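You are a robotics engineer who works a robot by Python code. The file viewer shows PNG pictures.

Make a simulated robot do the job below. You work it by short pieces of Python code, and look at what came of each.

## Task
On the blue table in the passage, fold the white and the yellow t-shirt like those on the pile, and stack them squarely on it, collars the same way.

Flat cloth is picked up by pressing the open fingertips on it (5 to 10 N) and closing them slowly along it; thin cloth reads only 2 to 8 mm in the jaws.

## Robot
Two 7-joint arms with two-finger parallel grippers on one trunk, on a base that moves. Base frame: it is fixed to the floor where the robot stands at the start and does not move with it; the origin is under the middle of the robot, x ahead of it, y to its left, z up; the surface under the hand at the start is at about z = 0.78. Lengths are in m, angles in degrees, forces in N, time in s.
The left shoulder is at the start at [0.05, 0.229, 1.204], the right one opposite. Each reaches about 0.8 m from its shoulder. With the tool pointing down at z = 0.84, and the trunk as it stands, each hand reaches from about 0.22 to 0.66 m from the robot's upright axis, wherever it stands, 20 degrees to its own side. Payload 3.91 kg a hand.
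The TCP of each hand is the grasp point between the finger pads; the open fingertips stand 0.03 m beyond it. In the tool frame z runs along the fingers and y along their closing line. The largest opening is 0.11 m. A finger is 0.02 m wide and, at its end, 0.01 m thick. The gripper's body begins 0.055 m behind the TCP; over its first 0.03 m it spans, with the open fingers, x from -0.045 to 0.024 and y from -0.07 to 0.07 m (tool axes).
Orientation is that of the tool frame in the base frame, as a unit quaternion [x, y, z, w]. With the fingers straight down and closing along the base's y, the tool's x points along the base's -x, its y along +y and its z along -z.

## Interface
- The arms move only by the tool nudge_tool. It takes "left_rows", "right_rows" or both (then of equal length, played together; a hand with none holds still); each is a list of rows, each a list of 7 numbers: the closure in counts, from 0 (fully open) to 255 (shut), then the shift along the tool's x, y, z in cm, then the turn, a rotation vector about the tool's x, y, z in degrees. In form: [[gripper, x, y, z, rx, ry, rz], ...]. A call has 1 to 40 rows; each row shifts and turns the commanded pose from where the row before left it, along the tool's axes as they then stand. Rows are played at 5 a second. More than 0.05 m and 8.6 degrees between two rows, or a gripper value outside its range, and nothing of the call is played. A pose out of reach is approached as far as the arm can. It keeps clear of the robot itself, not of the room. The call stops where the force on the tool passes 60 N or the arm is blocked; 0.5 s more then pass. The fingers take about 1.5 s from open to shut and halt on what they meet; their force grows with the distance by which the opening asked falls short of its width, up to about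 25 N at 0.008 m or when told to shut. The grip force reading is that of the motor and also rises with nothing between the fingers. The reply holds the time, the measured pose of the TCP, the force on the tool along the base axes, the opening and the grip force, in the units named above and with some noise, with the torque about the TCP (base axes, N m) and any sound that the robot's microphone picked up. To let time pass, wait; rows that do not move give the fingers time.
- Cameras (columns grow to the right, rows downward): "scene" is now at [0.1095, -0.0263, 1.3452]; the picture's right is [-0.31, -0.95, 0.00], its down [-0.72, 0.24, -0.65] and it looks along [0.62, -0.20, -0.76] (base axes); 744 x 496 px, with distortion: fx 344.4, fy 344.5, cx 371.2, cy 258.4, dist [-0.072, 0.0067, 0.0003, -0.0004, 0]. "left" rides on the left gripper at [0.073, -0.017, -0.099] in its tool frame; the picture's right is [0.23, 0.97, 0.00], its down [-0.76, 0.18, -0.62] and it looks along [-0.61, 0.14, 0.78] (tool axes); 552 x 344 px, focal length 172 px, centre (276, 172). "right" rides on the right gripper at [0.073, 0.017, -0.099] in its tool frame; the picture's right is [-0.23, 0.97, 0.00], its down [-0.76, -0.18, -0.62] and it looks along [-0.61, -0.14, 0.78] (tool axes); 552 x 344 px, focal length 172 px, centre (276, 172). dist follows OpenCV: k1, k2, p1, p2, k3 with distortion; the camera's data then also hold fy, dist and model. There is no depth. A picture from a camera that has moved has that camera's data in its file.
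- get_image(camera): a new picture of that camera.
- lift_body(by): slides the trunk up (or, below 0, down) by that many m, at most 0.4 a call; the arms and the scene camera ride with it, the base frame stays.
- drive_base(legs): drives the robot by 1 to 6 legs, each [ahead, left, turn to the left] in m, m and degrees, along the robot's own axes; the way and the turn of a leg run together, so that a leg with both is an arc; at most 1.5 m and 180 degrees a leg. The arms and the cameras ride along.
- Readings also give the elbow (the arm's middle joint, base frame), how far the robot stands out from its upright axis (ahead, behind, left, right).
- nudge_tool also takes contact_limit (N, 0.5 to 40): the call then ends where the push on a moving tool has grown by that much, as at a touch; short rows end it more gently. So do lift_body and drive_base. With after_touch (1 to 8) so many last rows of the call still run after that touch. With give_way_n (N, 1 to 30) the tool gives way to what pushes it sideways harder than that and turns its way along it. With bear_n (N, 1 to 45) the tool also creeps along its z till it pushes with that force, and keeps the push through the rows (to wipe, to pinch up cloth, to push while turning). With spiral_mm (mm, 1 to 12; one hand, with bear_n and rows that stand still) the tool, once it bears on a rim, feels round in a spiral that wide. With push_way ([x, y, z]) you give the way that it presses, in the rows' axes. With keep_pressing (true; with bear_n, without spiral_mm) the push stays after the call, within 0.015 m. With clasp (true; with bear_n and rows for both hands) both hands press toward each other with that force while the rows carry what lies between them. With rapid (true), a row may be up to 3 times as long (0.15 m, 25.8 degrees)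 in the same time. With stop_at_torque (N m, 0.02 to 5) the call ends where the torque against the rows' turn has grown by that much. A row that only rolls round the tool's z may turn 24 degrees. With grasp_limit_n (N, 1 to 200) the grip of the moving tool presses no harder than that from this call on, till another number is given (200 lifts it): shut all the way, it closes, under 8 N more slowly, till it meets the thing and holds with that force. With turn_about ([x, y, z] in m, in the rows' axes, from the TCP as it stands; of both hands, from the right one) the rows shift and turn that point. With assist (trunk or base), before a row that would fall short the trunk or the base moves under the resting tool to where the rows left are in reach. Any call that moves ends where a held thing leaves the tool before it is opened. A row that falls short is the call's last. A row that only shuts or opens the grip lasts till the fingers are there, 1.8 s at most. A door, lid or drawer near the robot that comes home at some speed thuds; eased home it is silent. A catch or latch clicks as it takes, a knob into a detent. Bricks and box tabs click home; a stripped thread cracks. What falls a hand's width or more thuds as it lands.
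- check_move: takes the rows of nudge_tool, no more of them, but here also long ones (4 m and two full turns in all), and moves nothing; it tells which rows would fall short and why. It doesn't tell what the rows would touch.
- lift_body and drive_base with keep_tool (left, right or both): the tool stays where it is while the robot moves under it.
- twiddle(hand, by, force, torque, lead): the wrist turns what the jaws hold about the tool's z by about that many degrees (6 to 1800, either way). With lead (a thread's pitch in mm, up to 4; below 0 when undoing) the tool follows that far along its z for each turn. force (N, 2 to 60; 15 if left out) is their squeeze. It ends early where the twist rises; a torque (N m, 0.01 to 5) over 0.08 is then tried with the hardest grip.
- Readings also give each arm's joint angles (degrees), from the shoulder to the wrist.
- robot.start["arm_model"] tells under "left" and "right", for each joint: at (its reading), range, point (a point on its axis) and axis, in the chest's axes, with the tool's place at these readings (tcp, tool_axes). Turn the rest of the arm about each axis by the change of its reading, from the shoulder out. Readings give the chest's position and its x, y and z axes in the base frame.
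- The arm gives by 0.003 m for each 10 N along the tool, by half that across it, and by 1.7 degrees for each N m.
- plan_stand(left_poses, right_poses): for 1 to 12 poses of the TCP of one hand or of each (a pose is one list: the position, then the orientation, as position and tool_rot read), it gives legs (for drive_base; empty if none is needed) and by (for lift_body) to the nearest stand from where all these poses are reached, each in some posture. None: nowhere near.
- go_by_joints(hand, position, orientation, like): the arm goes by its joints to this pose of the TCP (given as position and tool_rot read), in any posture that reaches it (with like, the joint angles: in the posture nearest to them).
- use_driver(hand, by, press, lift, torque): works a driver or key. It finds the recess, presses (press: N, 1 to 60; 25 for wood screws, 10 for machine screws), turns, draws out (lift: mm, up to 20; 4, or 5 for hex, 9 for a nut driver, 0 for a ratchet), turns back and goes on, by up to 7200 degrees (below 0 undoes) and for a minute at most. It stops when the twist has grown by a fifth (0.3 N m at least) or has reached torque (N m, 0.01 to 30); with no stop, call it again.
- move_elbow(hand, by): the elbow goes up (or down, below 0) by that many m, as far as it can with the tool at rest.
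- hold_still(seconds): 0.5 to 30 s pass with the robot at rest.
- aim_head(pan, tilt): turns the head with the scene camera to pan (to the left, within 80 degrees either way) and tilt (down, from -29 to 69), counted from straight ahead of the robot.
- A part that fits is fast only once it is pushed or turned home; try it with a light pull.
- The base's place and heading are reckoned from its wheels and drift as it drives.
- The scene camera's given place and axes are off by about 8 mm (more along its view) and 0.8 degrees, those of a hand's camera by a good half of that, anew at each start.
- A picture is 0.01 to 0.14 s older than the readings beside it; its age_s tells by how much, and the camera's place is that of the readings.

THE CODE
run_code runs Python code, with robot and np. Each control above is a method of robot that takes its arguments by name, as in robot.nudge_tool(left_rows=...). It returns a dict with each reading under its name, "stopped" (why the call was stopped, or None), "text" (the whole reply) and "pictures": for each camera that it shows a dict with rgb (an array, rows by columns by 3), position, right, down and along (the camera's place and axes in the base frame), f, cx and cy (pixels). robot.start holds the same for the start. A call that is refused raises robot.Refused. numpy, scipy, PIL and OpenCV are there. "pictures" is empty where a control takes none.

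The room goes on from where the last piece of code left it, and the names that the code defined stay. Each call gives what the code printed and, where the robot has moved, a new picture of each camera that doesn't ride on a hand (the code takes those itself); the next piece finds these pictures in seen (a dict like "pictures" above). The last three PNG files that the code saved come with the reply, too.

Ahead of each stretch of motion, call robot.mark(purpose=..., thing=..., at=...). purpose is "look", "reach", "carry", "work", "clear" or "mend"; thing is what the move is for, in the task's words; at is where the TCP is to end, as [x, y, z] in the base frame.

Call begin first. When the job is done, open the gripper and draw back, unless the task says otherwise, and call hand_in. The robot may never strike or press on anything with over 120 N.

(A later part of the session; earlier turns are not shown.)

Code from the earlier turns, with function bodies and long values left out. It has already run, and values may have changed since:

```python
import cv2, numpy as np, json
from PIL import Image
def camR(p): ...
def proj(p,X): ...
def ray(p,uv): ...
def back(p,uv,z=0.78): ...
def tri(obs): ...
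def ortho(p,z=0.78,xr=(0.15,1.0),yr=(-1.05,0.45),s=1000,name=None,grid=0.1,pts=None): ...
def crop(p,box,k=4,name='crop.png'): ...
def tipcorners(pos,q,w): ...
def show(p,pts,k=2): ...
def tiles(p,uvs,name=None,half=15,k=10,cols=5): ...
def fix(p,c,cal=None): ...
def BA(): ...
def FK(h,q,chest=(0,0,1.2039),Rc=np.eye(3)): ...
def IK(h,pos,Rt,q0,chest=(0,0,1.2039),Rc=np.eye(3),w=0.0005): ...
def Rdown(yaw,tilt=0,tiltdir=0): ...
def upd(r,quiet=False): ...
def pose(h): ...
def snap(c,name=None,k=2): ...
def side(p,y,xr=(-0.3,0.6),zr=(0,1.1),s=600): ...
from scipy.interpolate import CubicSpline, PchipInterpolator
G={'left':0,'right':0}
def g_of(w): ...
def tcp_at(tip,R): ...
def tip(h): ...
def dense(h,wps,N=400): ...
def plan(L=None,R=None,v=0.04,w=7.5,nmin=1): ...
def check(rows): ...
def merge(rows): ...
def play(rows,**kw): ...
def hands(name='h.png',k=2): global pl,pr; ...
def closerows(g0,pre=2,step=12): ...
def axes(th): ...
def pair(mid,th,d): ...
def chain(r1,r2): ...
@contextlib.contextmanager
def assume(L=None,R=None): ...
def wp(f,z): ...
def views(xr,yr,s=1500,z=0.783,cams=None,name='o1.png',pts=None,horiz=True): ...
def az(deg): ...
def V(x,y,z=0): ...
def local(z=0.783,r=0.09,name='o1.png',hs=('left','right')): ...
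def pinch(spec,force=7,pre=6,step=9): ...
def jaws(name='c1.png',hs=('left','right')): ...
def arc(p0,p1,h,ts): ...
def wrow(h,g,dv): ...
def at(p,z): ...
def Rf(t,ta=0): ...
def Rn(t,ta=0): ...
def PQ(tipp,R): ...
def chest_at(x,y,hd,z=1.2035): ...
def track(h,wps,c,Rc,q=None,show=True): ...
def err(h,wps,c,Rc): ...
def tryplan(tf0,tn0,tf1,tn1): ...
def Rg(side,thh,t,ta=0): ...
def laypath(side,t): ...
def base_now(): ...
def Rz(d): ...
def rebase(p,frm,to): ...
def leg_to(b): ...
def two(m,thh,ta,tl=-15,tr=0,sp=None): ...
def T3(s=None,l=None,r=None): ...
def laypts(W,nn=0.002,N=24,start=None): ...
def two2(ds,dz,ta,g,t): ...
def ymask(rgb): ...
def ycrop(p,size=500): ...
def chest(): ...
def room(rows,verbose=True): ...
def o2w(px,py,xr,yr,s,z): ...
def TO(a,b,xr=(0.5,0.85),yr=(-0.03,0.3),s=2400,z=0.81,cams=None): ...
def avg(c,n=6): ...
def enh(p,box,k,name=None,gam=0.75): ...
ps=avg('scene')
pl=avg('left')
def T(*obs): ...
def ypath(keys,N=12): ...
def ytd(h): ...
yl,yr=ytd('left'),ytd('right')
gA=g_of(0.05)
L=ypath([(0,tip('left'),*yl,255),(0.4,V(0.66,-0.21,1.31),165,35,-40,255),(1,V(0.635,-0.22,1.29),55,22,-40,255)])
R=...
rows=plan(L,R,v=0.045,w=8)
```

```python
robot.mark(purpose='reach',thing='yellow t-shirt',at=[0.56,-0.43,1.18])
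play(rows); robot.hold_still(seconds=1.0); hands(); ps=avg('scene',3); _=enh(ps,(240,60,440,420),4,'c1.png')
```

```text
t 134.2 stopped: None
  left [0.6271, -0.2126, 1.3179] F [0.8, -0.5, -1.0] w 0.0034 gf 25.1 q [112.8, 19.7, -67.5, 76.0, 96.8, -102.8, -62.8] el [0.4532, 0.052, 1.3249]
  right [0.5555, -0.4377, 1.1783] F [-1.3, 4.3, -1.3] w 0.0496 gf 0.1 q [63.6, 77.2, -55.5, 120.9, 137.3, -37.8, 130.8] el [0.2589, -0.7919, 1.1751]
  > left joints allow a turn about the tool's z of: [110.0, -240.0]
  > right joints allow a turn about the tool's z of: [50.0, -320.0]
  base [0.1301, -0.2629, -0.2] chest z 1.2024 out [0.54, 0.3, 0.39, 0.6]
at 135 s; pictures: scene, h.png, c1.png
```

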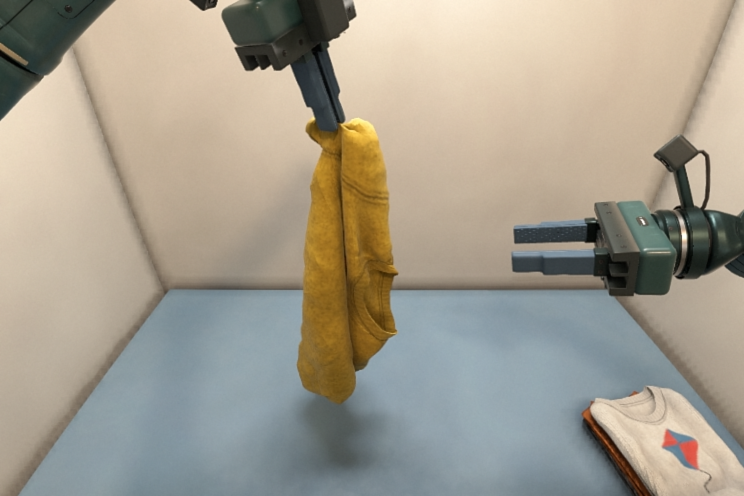

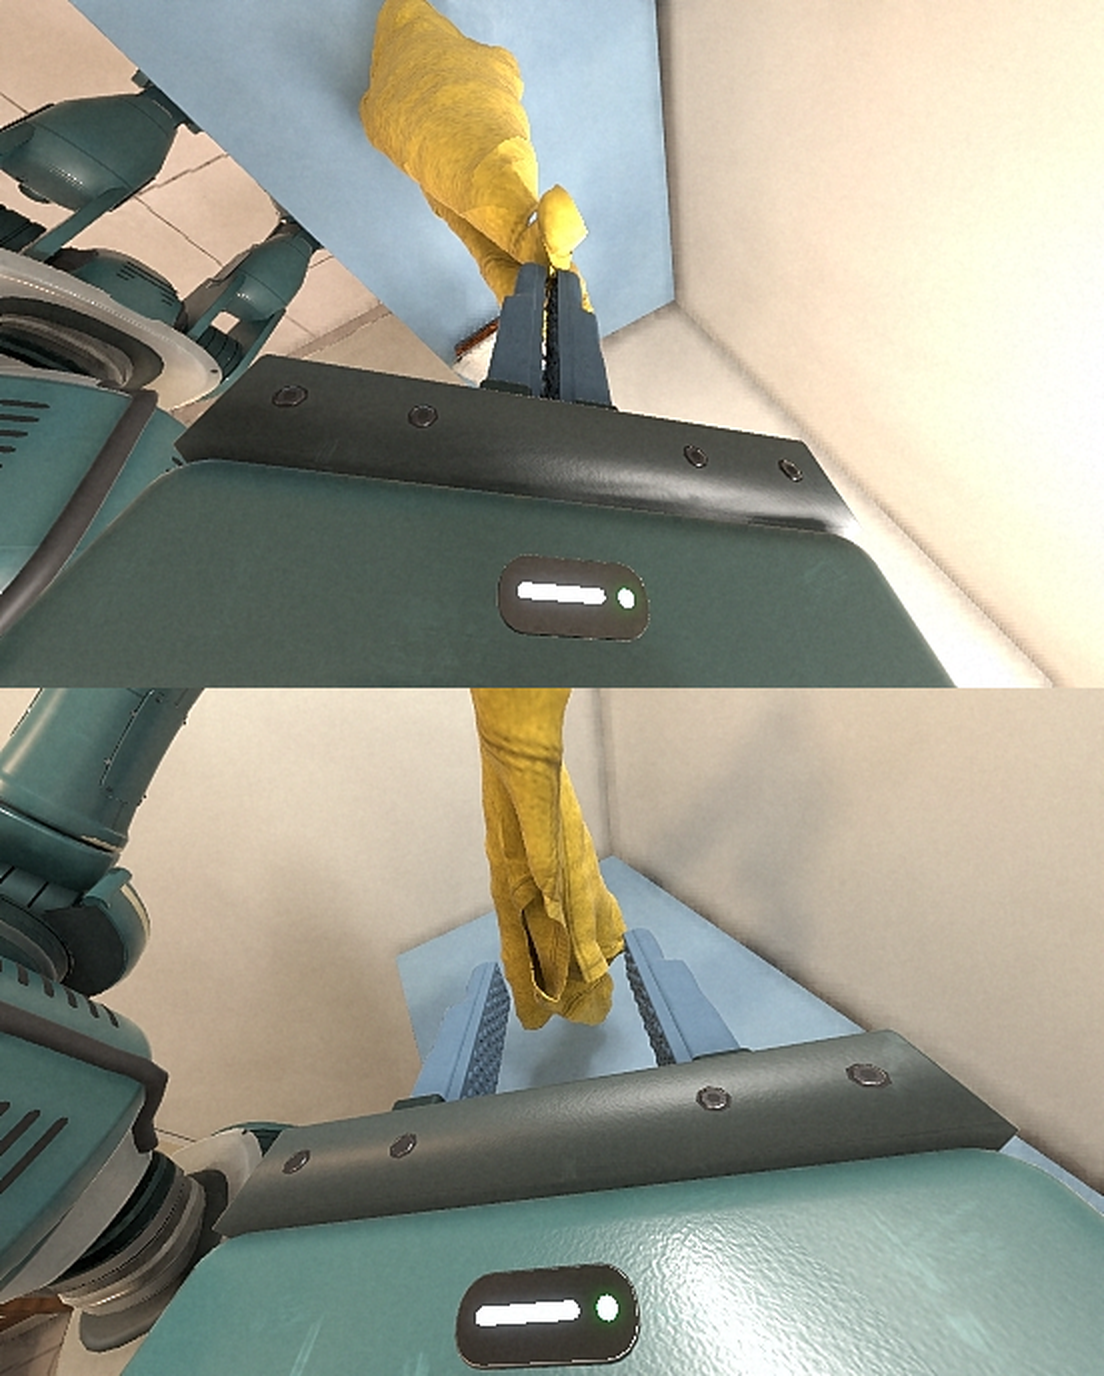

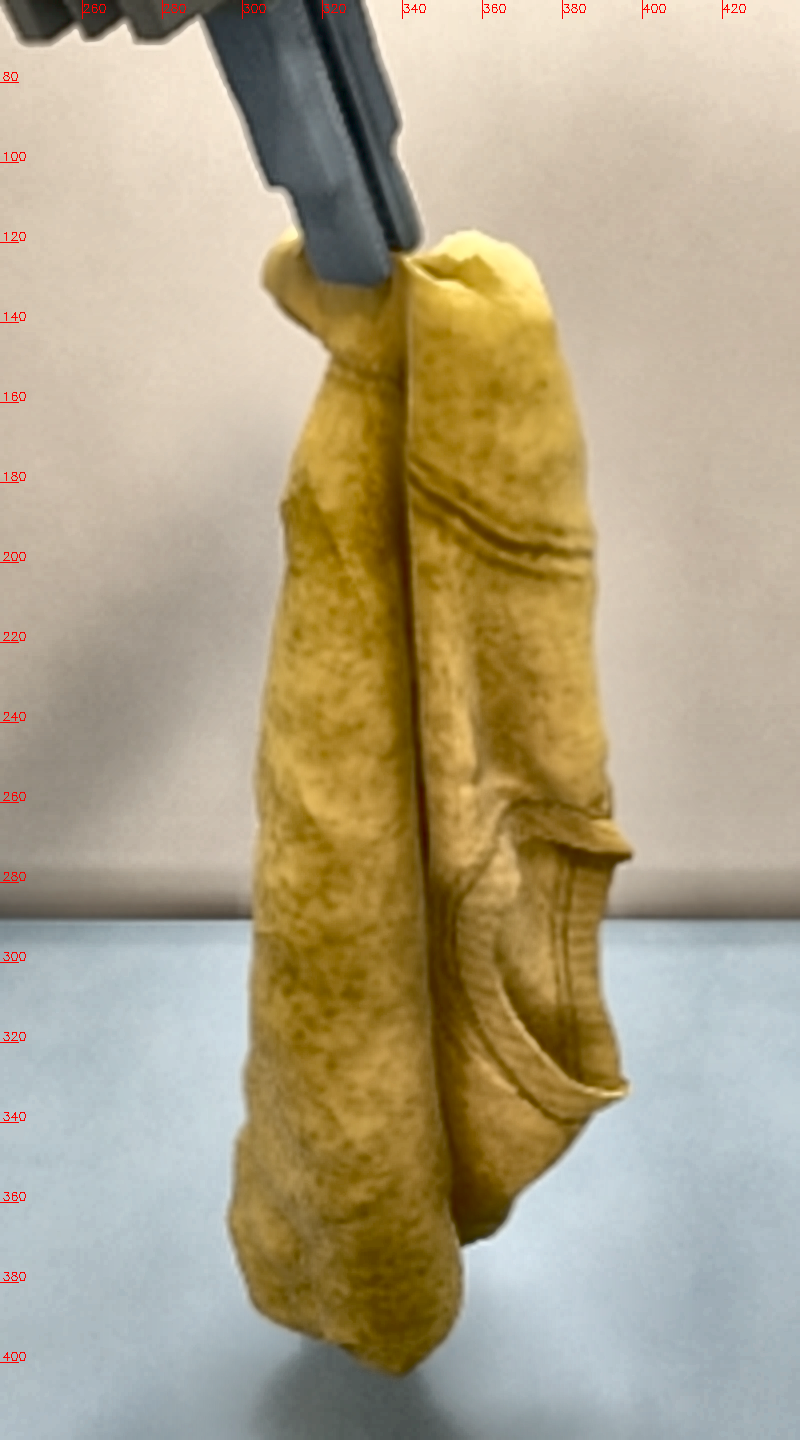

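```python
pr=avg('right',4); _=enh(pr,(220,0,340,180),7,'c2.png')
print('armhole top',T((ps,(388,198)),(pr,(279,37))))
print('neck seam',T((ps,(392,264)),(pr,(272,98))))
print('collar pt',T((ps,(397,273)),(pr,(269,108))))
print('collar pt2',T((ps,(396,332)),(pr,(276,156))))
print('armhole inner',T((ps,(343,178)),(pr,(243,22))))
print(tip('right'),pose('right')[1])
```

```text
armhole top (array([ 0.63 , -0.28 ,  1.199]), [[0.4, 3.1], [0.3, -4.0]])
neck seam (array([ 0.6  , -0.285,  1.131]), [[-0.2, -0.6], [-0.1, 0.6]])
collar pt (array([ 0.59 , -0.291,  1.123]), [[0.1, 0.1], [0.0, -0.1]])
collar pt2 (array([ 0.578, -0.294,  1.031]), [[1.7, 2.7], [0.5, -2.2]])
armhole inner (array([ 0.608, -0.231,  1.224]), [[1.6, 11.5], [-0.9, -13.5]])
[ 0.565 -0.411  1.17 ] [[ 0.088  0.939  0.332]
 [ 0.248 -0.343  0.906]
 [ 0.965  0.002 -0.263]]
at 135 s; pictures: c2.png
```

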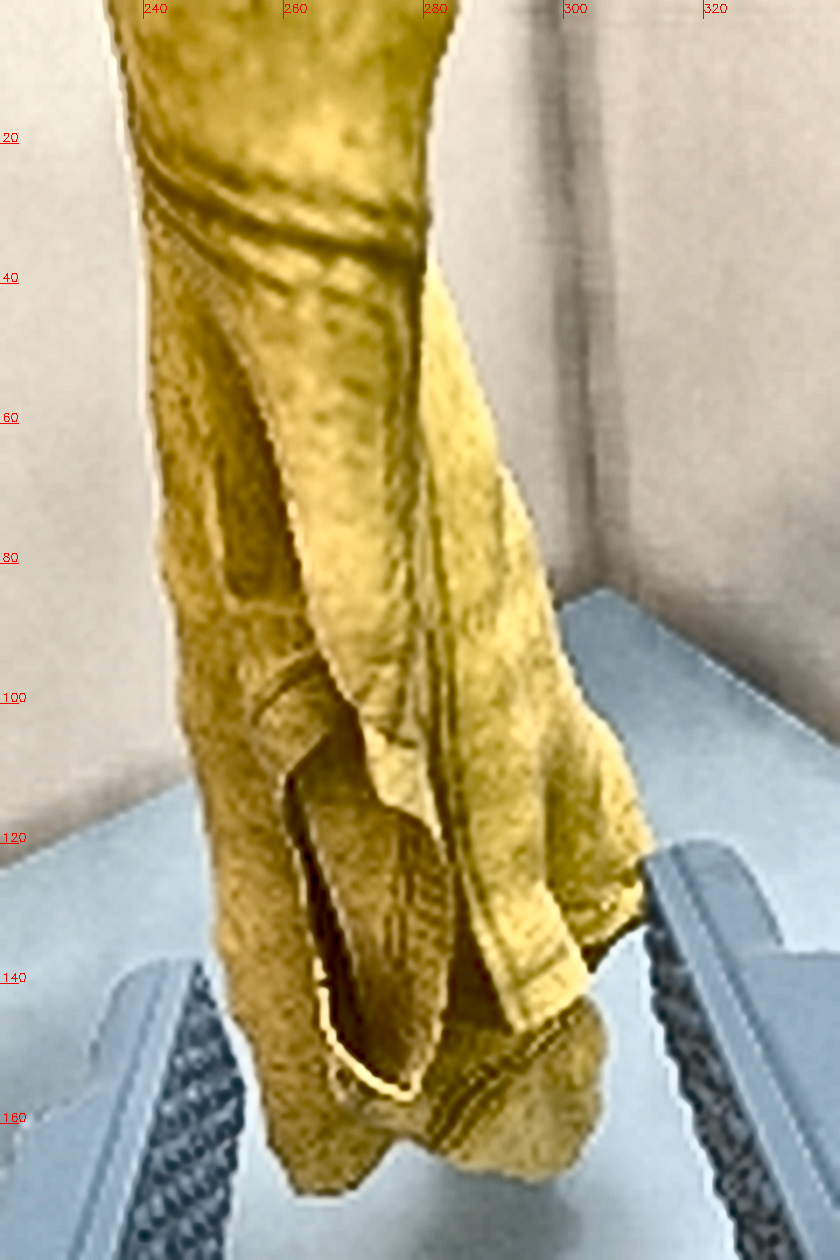

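```python
E1=V(0.622,-0.281,1.187); Rq=Rdown(86,85,86)
R=[(1,E1-0.02*Rq[:,2],Rq,gA)]
rows=plan(None,R,v=0.035); t=check(rows)
robot.mark(purpose='reach',thing='yellow t-shirt',at=(E1-0.005*Rq[:,2]).tolist())
play(rows); pr=avg('right',2); ps=avg('scene',2); Image.fromarray(pr['rgb']).resize((1104,688),Image.LANCZOS).save('h.png'); _=enh(ps,(280,100,480,300),5,'c1.png')
print(proj(pr,E1),proj(ps,E1))
```

```text
CHECK n= 5 every row is in reach
t 136.7 stopped: None
  left [0.6271, -0.2126, 1.318] F [0.9, -0.5, -0.9] w 0.0034 gf 25.8 q [112.8, 19.8, -67.5, 76.0, 96.8, -102.7, -62.7] el [0.4532, 0.052, 1.3249]
  right [0.6176, -0.3293, 1.1918] F [-1.1, 4.7, -1.6] w 0.0496 gf 0.2 q [66.4, 46.9, -56.8, 98.9, 141.5, -46.3, 119.6] el [0.3881, -0.708, 1.123]
  > right joints allow a turn about the tool's z of: [70.0, -310.0]
  base [0.1301, -0.2629, -0.2] chest z 1.2026 out [0.54, 0.3, 0.39, 0.52]
[282.785 130.555] [389.001 213.837]
at 137 s; pictures: scene, h.png, c1.png
```

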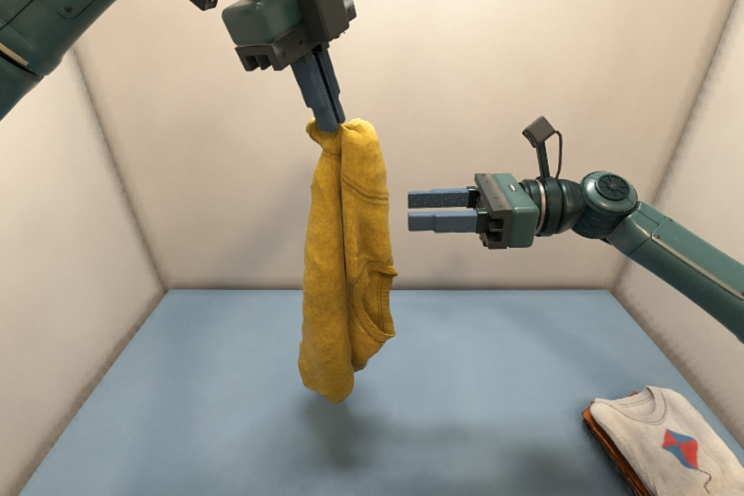

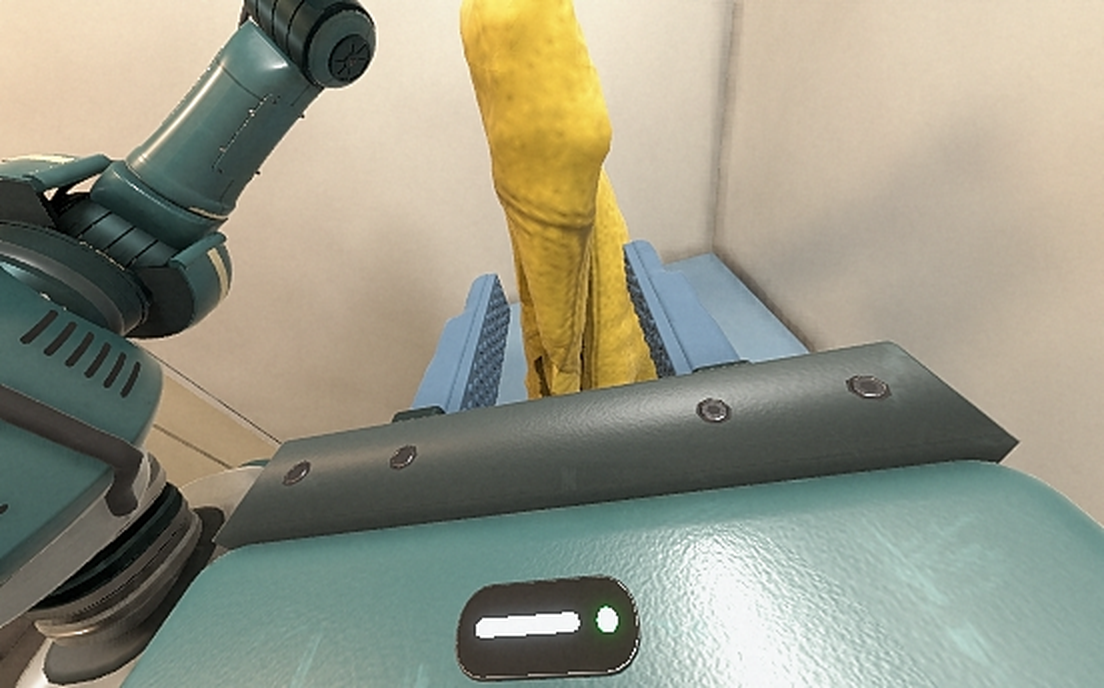

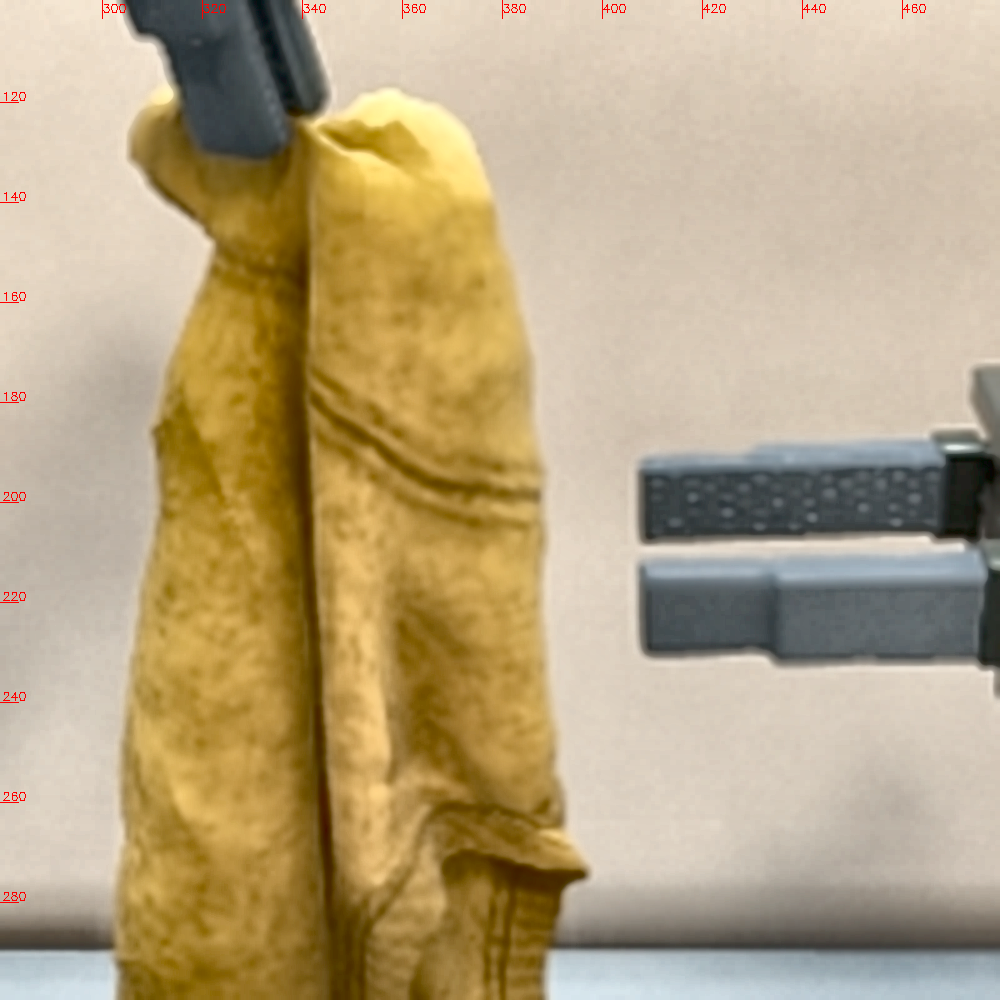

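```python
Rq=Rdown(96,85,96)
R=[(1,V(0.624,-0.256,1.184),Rq,gA)]
play(plan(None,R,v=0.02)); 
play({'right_rows':[[200,0,0,0,0,0,0],[255,0,0,0,0,0,0],[255,0,0,0,0,0,0]]})
pr=avg('right',2); ps=avg('scene',2); Image.fromarray(pr['rgb']).resize((1104,688),Image.LANCZOS).save('h.png'); _=enh(ps,(280,100,480,300),5,'c1.png')
```

```text
t 138.0 stopped: None
  left [0.6271, -0.2126, 1.318] F [0.7, -0.1, -0.8] w 0.0034 gf 25.1 q [112.8, 19.8, -67.5, 76.0, 96.8, -102.7, -62.7] el [0.4532, 0.052, 1.3249]
  right [0.6273, -0.286, 1.1865] F [-1.3, 5.1, -1.7] w 0.0496 gf 0.0 q [68.7, 35.6, -57.7, 87.7, 142.0, -55.9, 115.3] el [0.4262, -0.6599, 1.1169]
  > right joints allow a turn about the tool's z of: [70.0, -300.0]
  base [0.1301, -0.2629, -0.2] chest z 1.2026 out [0.57, 0.3, 0.39, 0.47]
t 139.7 stopped: None
  left [0.6272, -0.2125, 1.3179] F [1.0, -0.4, -0.7] w 0.0034 gf 24.9 q [112.7, 19.8, -67.5, 76.0, 96.8, -102.7, -62.7] el [0.4532, 0.052, 1.3249]
  right [0.6275, -0.2861, 1.1864] F [-1.3, 5.0, -1.4] w 0.0025 gf 24.5 q [68.7, 35.6, -57.7, 87.7, 142.0, -55.9, 115.3] el [0.4262, -0.6599, 1.1169]
  > right joints allow a turn about the tool's z of: [70.0, -300.0]
  base [0.1301, -0.2629, -0.2] chest z 1.2026 out [0.57, 0.3, 0.39, 0.47]
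at 140 s; pictures: scene, h.png, c1.png
```

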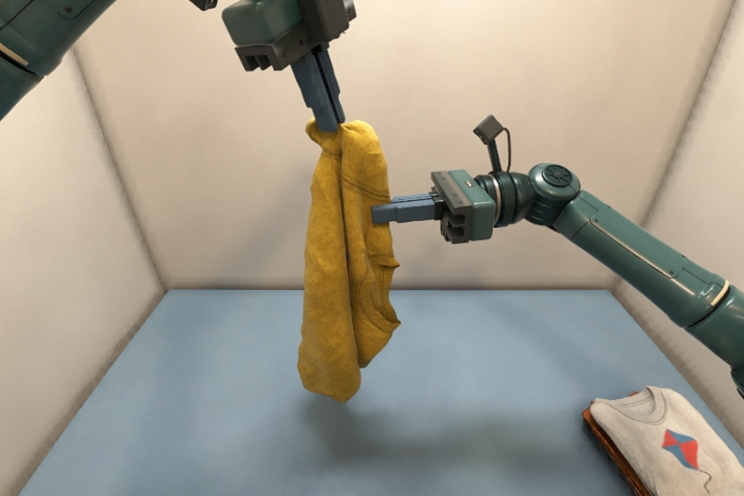

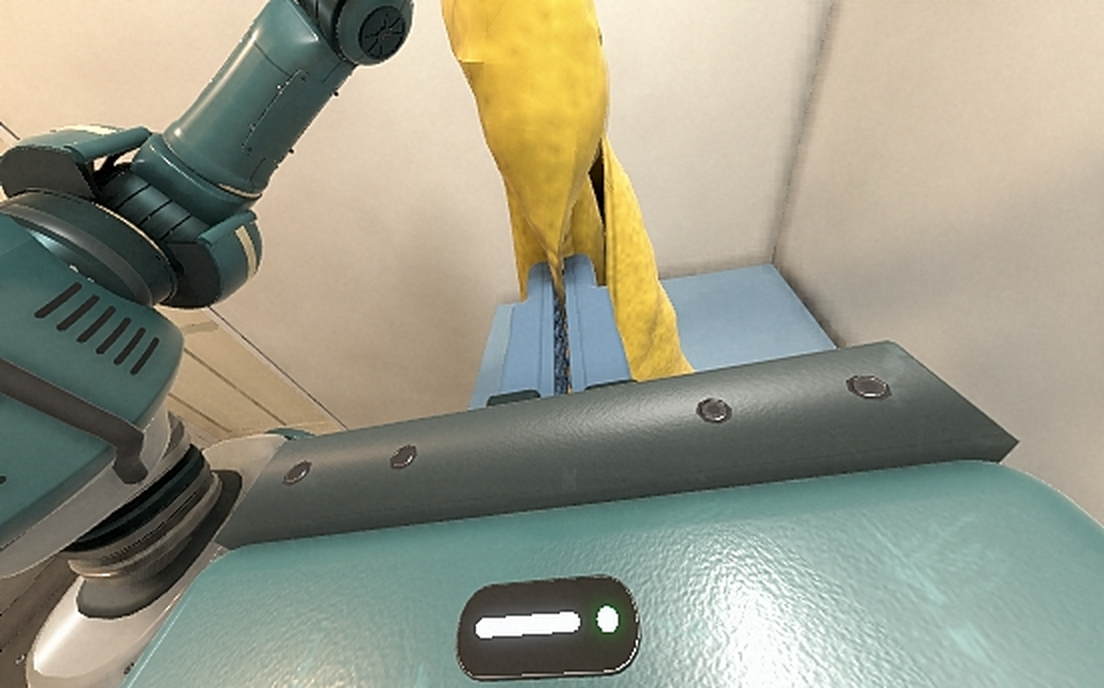

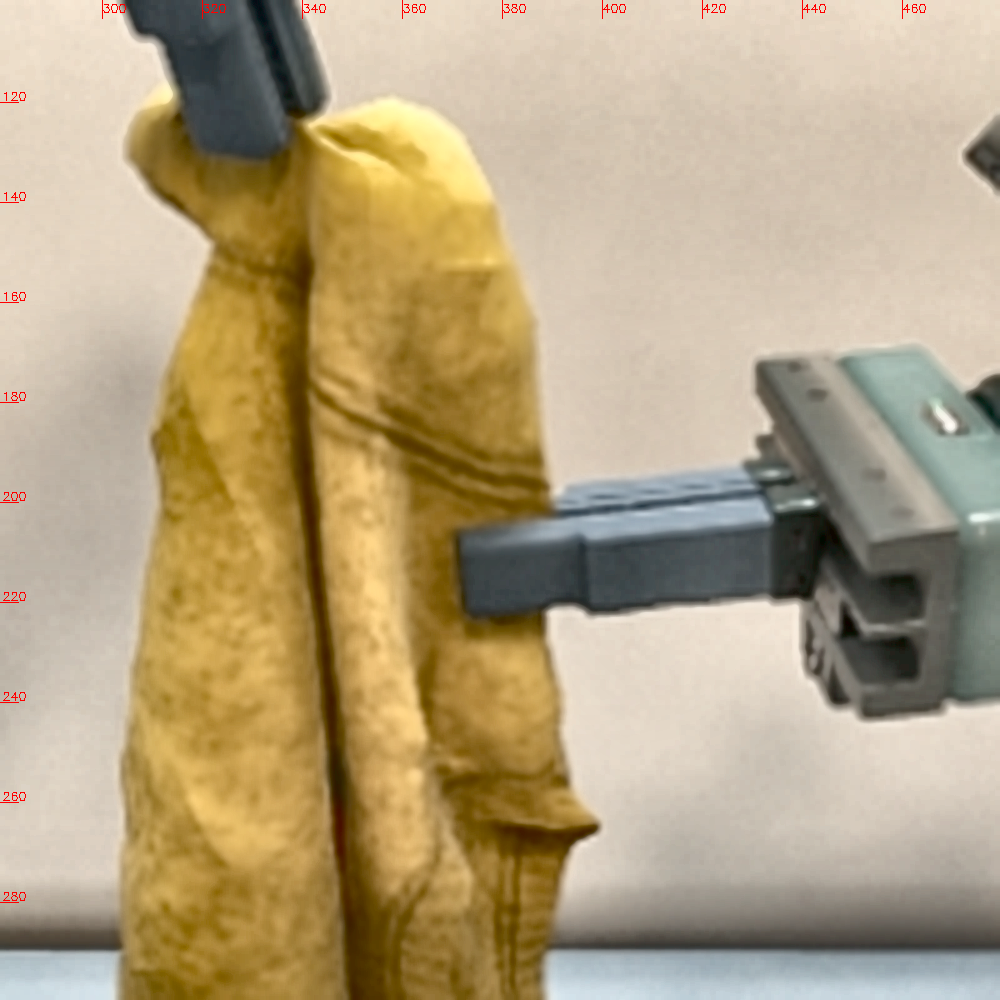

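```python
yl,yr=ytd('left'),ytd('right'); print(yl,yr)
tl_=tip('left'); tr_=tip('right')
L=ypath([(0,tl_,*yl,255),(0.06,tl_+V(-0.003,0.003,0.003),*yl,g_of(0.035)),(0.3,V(0.60,-0.09,1.30),62,35,-50,gA),(0.65,V(0.585,-0.07,1.15),85,60,-65,gA),(1,V(0.585,-0.09,1.03),105,82,-75,gA)],N=40)
R=ypath([(0,tr_,*yr,255),(0.06,tr_+V(0,0,0.002),*yr,255),(0.4,V(0.625,-0.30,1.27),125,42,75,255),(0.7,V(0.63,-0.33,1.29),200,35,55,255),(1,V(0.63,-0.34,1.29),262,38,65,255)],N=40)
rows=plan(L,R,v=0.04,w=8); t=check(rows); _=room(rows)
```

```text
(np.float64(55.37568406754744), np.float64(22.329829017514225), np.float64(-39.851573964729624)) (np.float64(95.82911932110454), np.float64(84.99833389752766), np.float64(95.67511115606746))
CHECK n= 29 every row is in reach
ROOM left elbow y 0.057..0.267 zmin 1.12 hand y -0.270..0.173 xmax 0.682 zmin 0.954 ikerr 0.00 qend [ 40  71 -56 104 161 -44 -96]
ROOM right elbow y -0.674..-0.646 zmin 1.12 hand y -0.525..-0.251 xmax 0.713 zmin 1.149 ikerr 0.00 qend [104  34 -60  86 105 -90 -22]
at 140 s; pictures: scene
```

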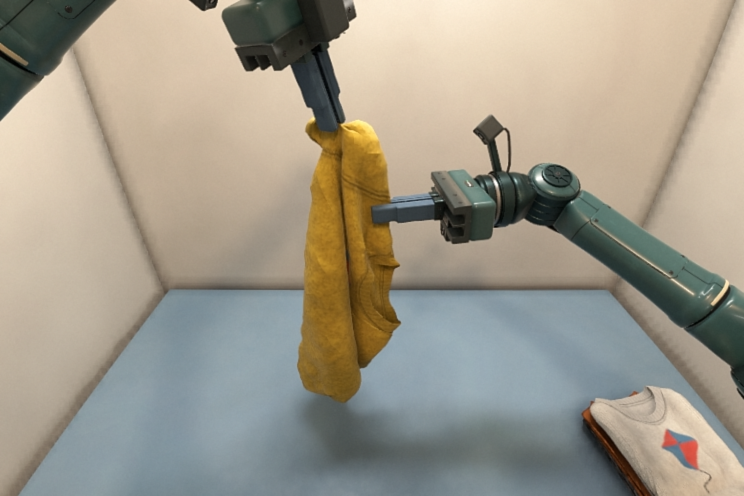

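```python
G_=dict(G); G['left']=g_of(0.03)
L=ypath([(0,tl_,*yl,G['left']),(0.3,V(0.62,-0.12,1.29),62,33,-45,gA),(0.65,V(0.61,-0.125,1.15),88,52,-58,gA),(1,V(0.60,-0.18,1.03),112,70,-68,gA)],N=24)
R=ypath([(0,tr_,*yr,255),(0.35,V(0.625,-0.33,1.27),125,42,75,255),(0.68,V(0.64,-0.39,1.29),200,35,55,255),(1,V(0.65,-0.42,1.29),265,38,65,255)],N=24)
rows=plan(L,R,v=0.04,w=8); t=check(rows); o=room(rows)
if 'every row' in t and o['left'][0][:,1].max()<0.245:
    robot.mark(purpose='reach',thing='yellow t-shirt',at=[0.59,-0.155,1.04])
    play({'left_rows':[[G['left'],0,0,0,0,0,0]]})
    play(rows); robot.hold_still(seconds=1.0); hands(); ps=avg('scene',3); _=enh(ps,(400,70,620,430),4,'c1.png')
else: G.update(G_)
```

```text
CHECK n= 27 every row is in reach
ROOM left elbow y 0.101..0.243 zmin 1.11 hand y -0.221..0.080 xmax 0.676 zmin 0.985 ikerr 0.00 qend [ 52  62 -63 116 111 -27 -43]
ROOM right elbow y -0.683..-0.670 zmin 1.18 hand y -0.593..-0.275 xmax 0.708 zmin 1.196 ikerr 0.00 qend [102  41 -57  80 107 -95 -36]
t 140.6 stopped: None
  left [0.6263, -0.213, 1.318] F [1.0, -0.2, -0.1] w 0.0302 gf 0.0 q [112.9, 19.6, -67.7, 76.0, 96.8, -103.1, -62.6] el [0.453, 0.051, 1.3261]
  right [0.6274, -0.2861, 1.1863] F [-1.2, 5.0, -1.6] w 0.0025 gf 25.6 q [68.7, 35.6, -57.7, 87.7, 142.0, -55.9, 115.3] el [0.4262, -0.6599, 1.1169]
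  > left joints allow a turn about the tool's z of: [110.0, -240.0]
  base [0.1301, -0.2629, -0.2] chest z 1.2026 out [0.57, 0.3, 0.39, 0.47]
t 146.5 stopped: None
  left [0.5878, -0.1533, 1.0404] F [1.7, -0.9, -1.3] w 0.0504 gf 0.1 q [51.9, 61.9, -63.4, 116.1, 110.0, -27.1, -41.7] el [0.314, 0.2302, 1.1109]
  right [0.6422, -0.4371, 1.3142] F [-0.9, 2.6, -0.9] w 0.0025 gf 25.2 q [101.4, 40.7, -56.5, 80.7, 106.2, -95.4, -35.9] el [0.417, -0.6829, 1.2629]
  > left joints allow a turn about the tool's z of: [130.0, -250.0]
  > right joints allow a turn about the tool's z of: [210.0, -130.0]
  base [0.1301, -0.2629, -0.2] chest z 1.2038 out [0.55, 0.3, 0.56, 0.49]
at 149 s; pictures: scene, h.png, c1.png
```

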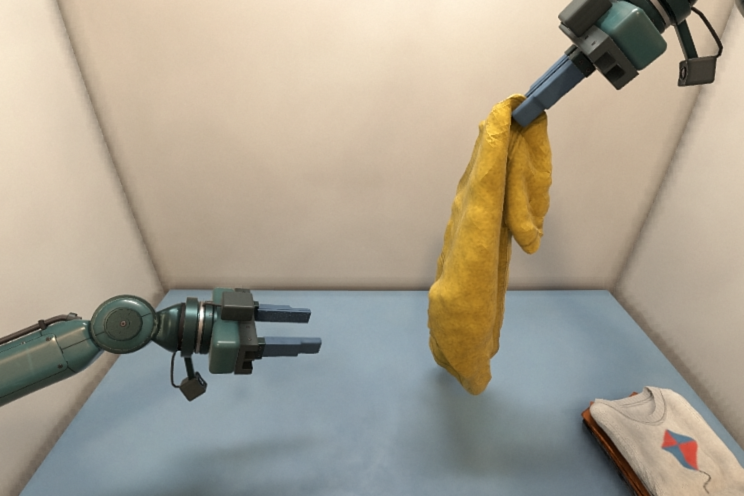

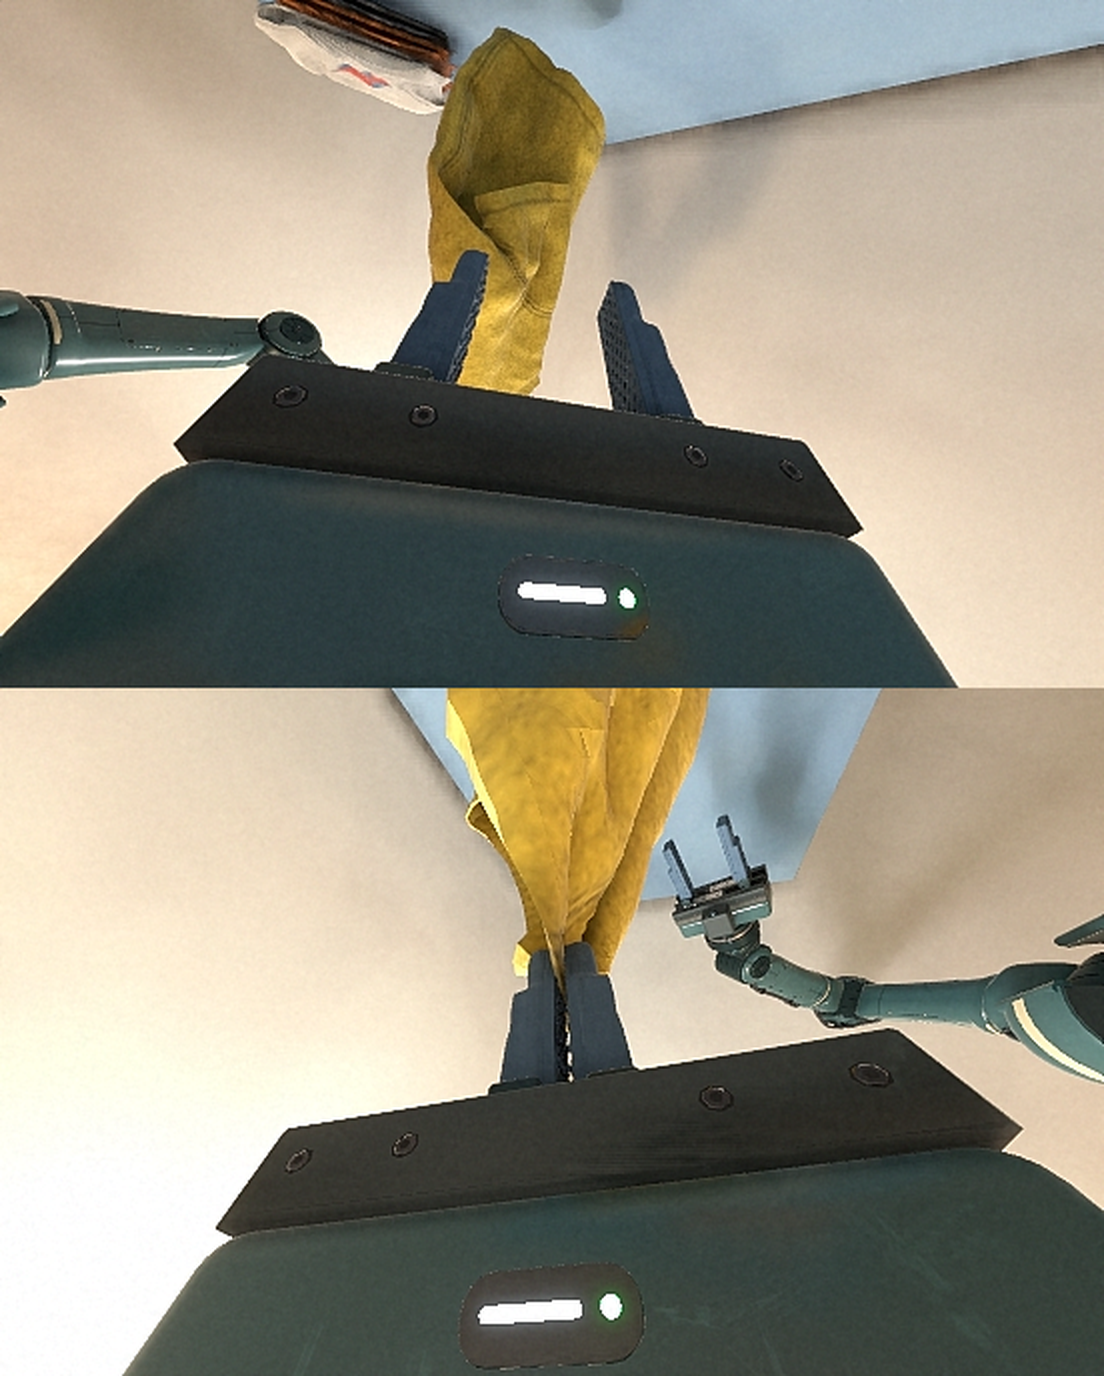

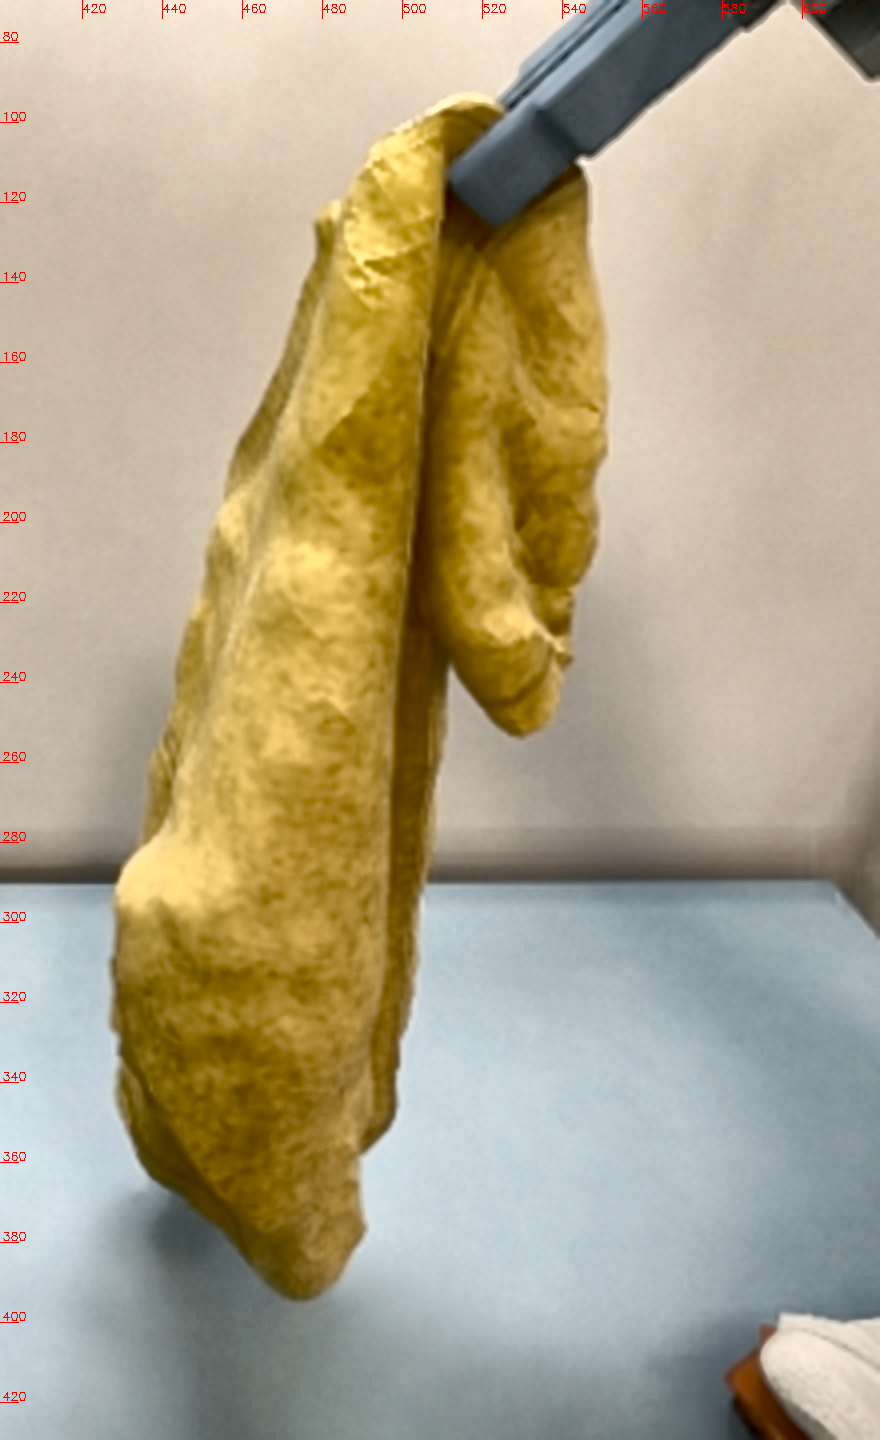

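```python
pl=avg('left',5); im=enh(pl,(195,5,325,205),8); Image.fromarray(im).save('c2.png')
Image.fromarray(im[::-1,::-1]).save('c3.png')
```

```text
at 149 s; pictures: c2.png, c3.png
```

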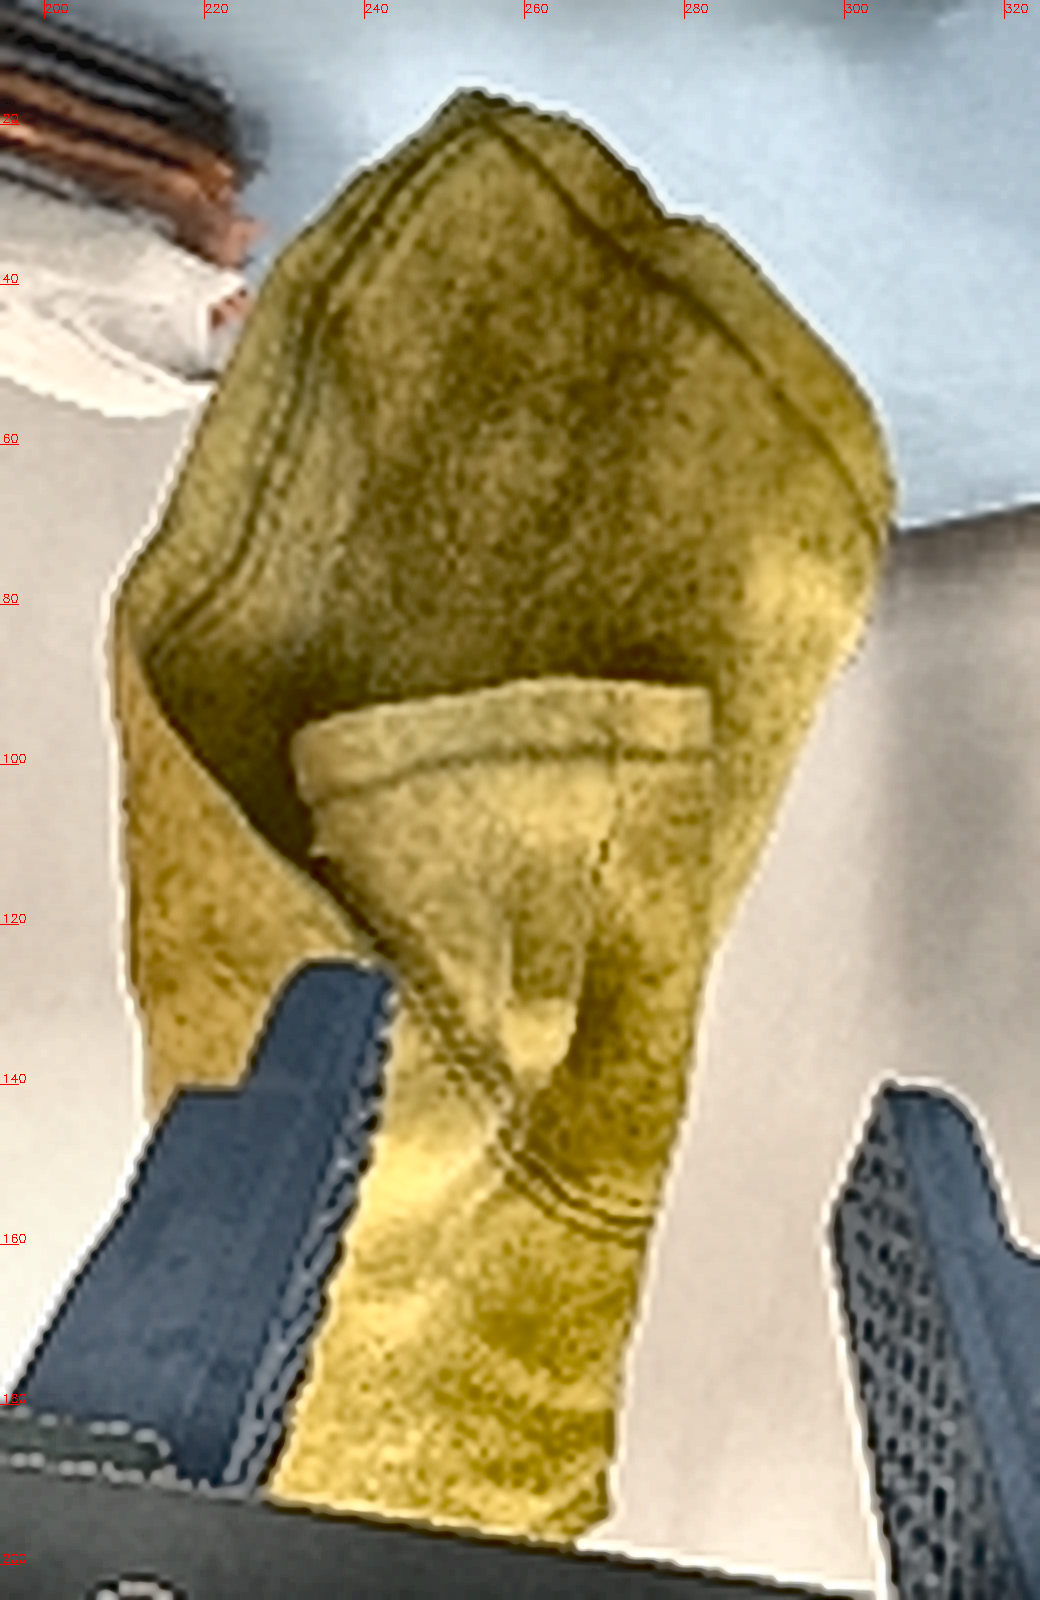

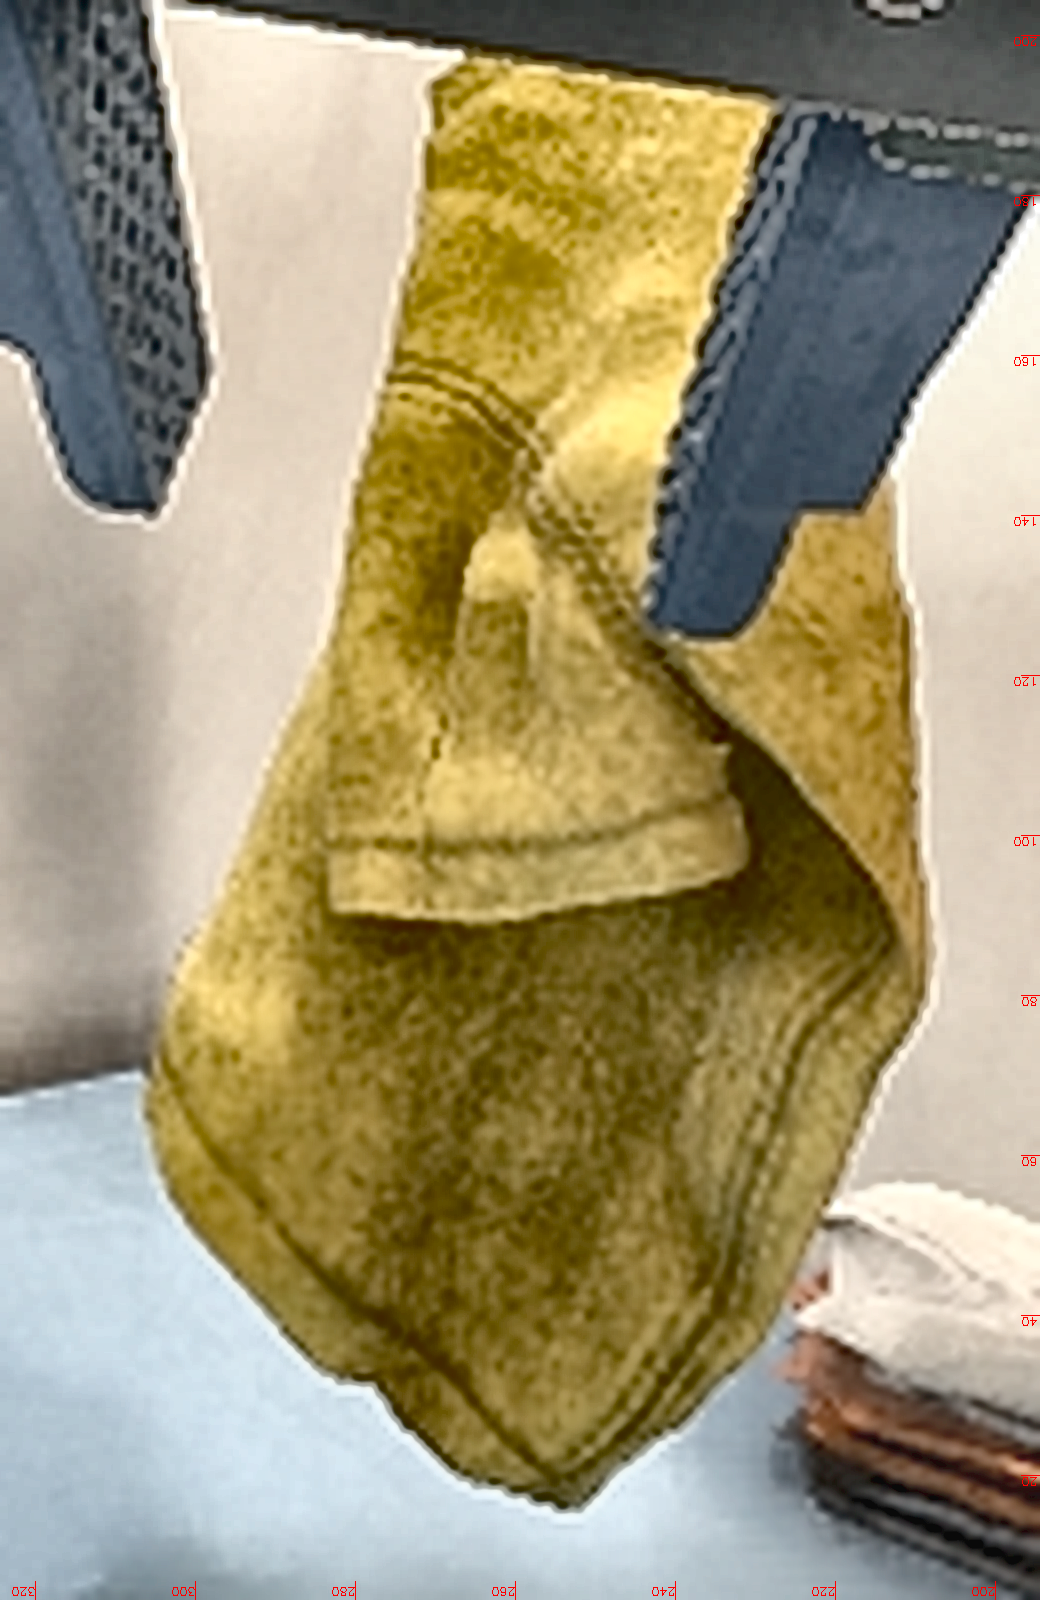

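```python
for s_ in [(440,250),(438,260),(442,240),(436,270)]: print(s_,T((ps,s_),(pl,(276,157))))
for s_ in [(458,190),(455,196),(452,200)]: print('neck',s_,T((ps,s_),(pl,(270,192))))
print('side kink',T((ps,(429,294)),(pl,(210,82))))
print('hem corner',T((ps,(474,394)),(pl,(254,17))))
yr=ytd('right'); print(yr,tip('right'))
R=ypath([(0,tip('right'),*yr,255),(1,V(0.66,-0.41,1.29),yr[0]+100,32,65,255)],N=12)
rows=plan(None,R,v=0.04,w=7); t=check(rows); o=room(rows)
```

```text
(440, 250) (array([ 0.71 , -0.365,  1.085]), [[-0.8, -1.4], [-0.6, -1.0]])
(438, 260) (array([ 0.701, -0.358,  1.079]), [[-2.7, -4.7], [-2.3, -3.4]])
(442, 240) (array([ 0.719, -0.372,  1.092]), [[1.1, 2.0], [0.9, 1.4]])
(436, 270) (array([ 0.692, -0.351,  1.072]), [[-4.8, -8.0], [-4.1, -5.8]])
neck (458, 190) (array([ 0.726, -0.384,  1.178]), [[-1.2, -1.5], [-0.6, -1.0]])
neck (455, 196) (array([ 0.72 , -0.378,  1.173]), [[-2.1, -2.7], [-1.0, -1.8]])
neck (452, 200) (array([ 0.716, -0.373,  1.169]), [[-2.5, -3.3], [-1.3, -2.2]])
side kink (array([ 0.597, -0.34 ,  1.02 ]), [[0.7, 37.1], [19.2, 33.2]])
hem corner (array([ 0.636, -0.442,  0.833]), [[-0.4, -5.2], [-3.1, -5.2]])
(np.float64(265.0283385501331), np.float64(38.05378971037535), np.float64(64.67448840320752)) [ 0.65  -0.42   1.291]
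CHECK n= 16 every row is in reach
ROOM right elbow y -0.678..-0.651 zmin 1.26 hand y -0.588..-0.357 xmax 0.723 zmin 1.257 ikerr 0.00 qend [ 102   33  -54   74  100 -103 -136]
at 149 s; pictures: scene
```

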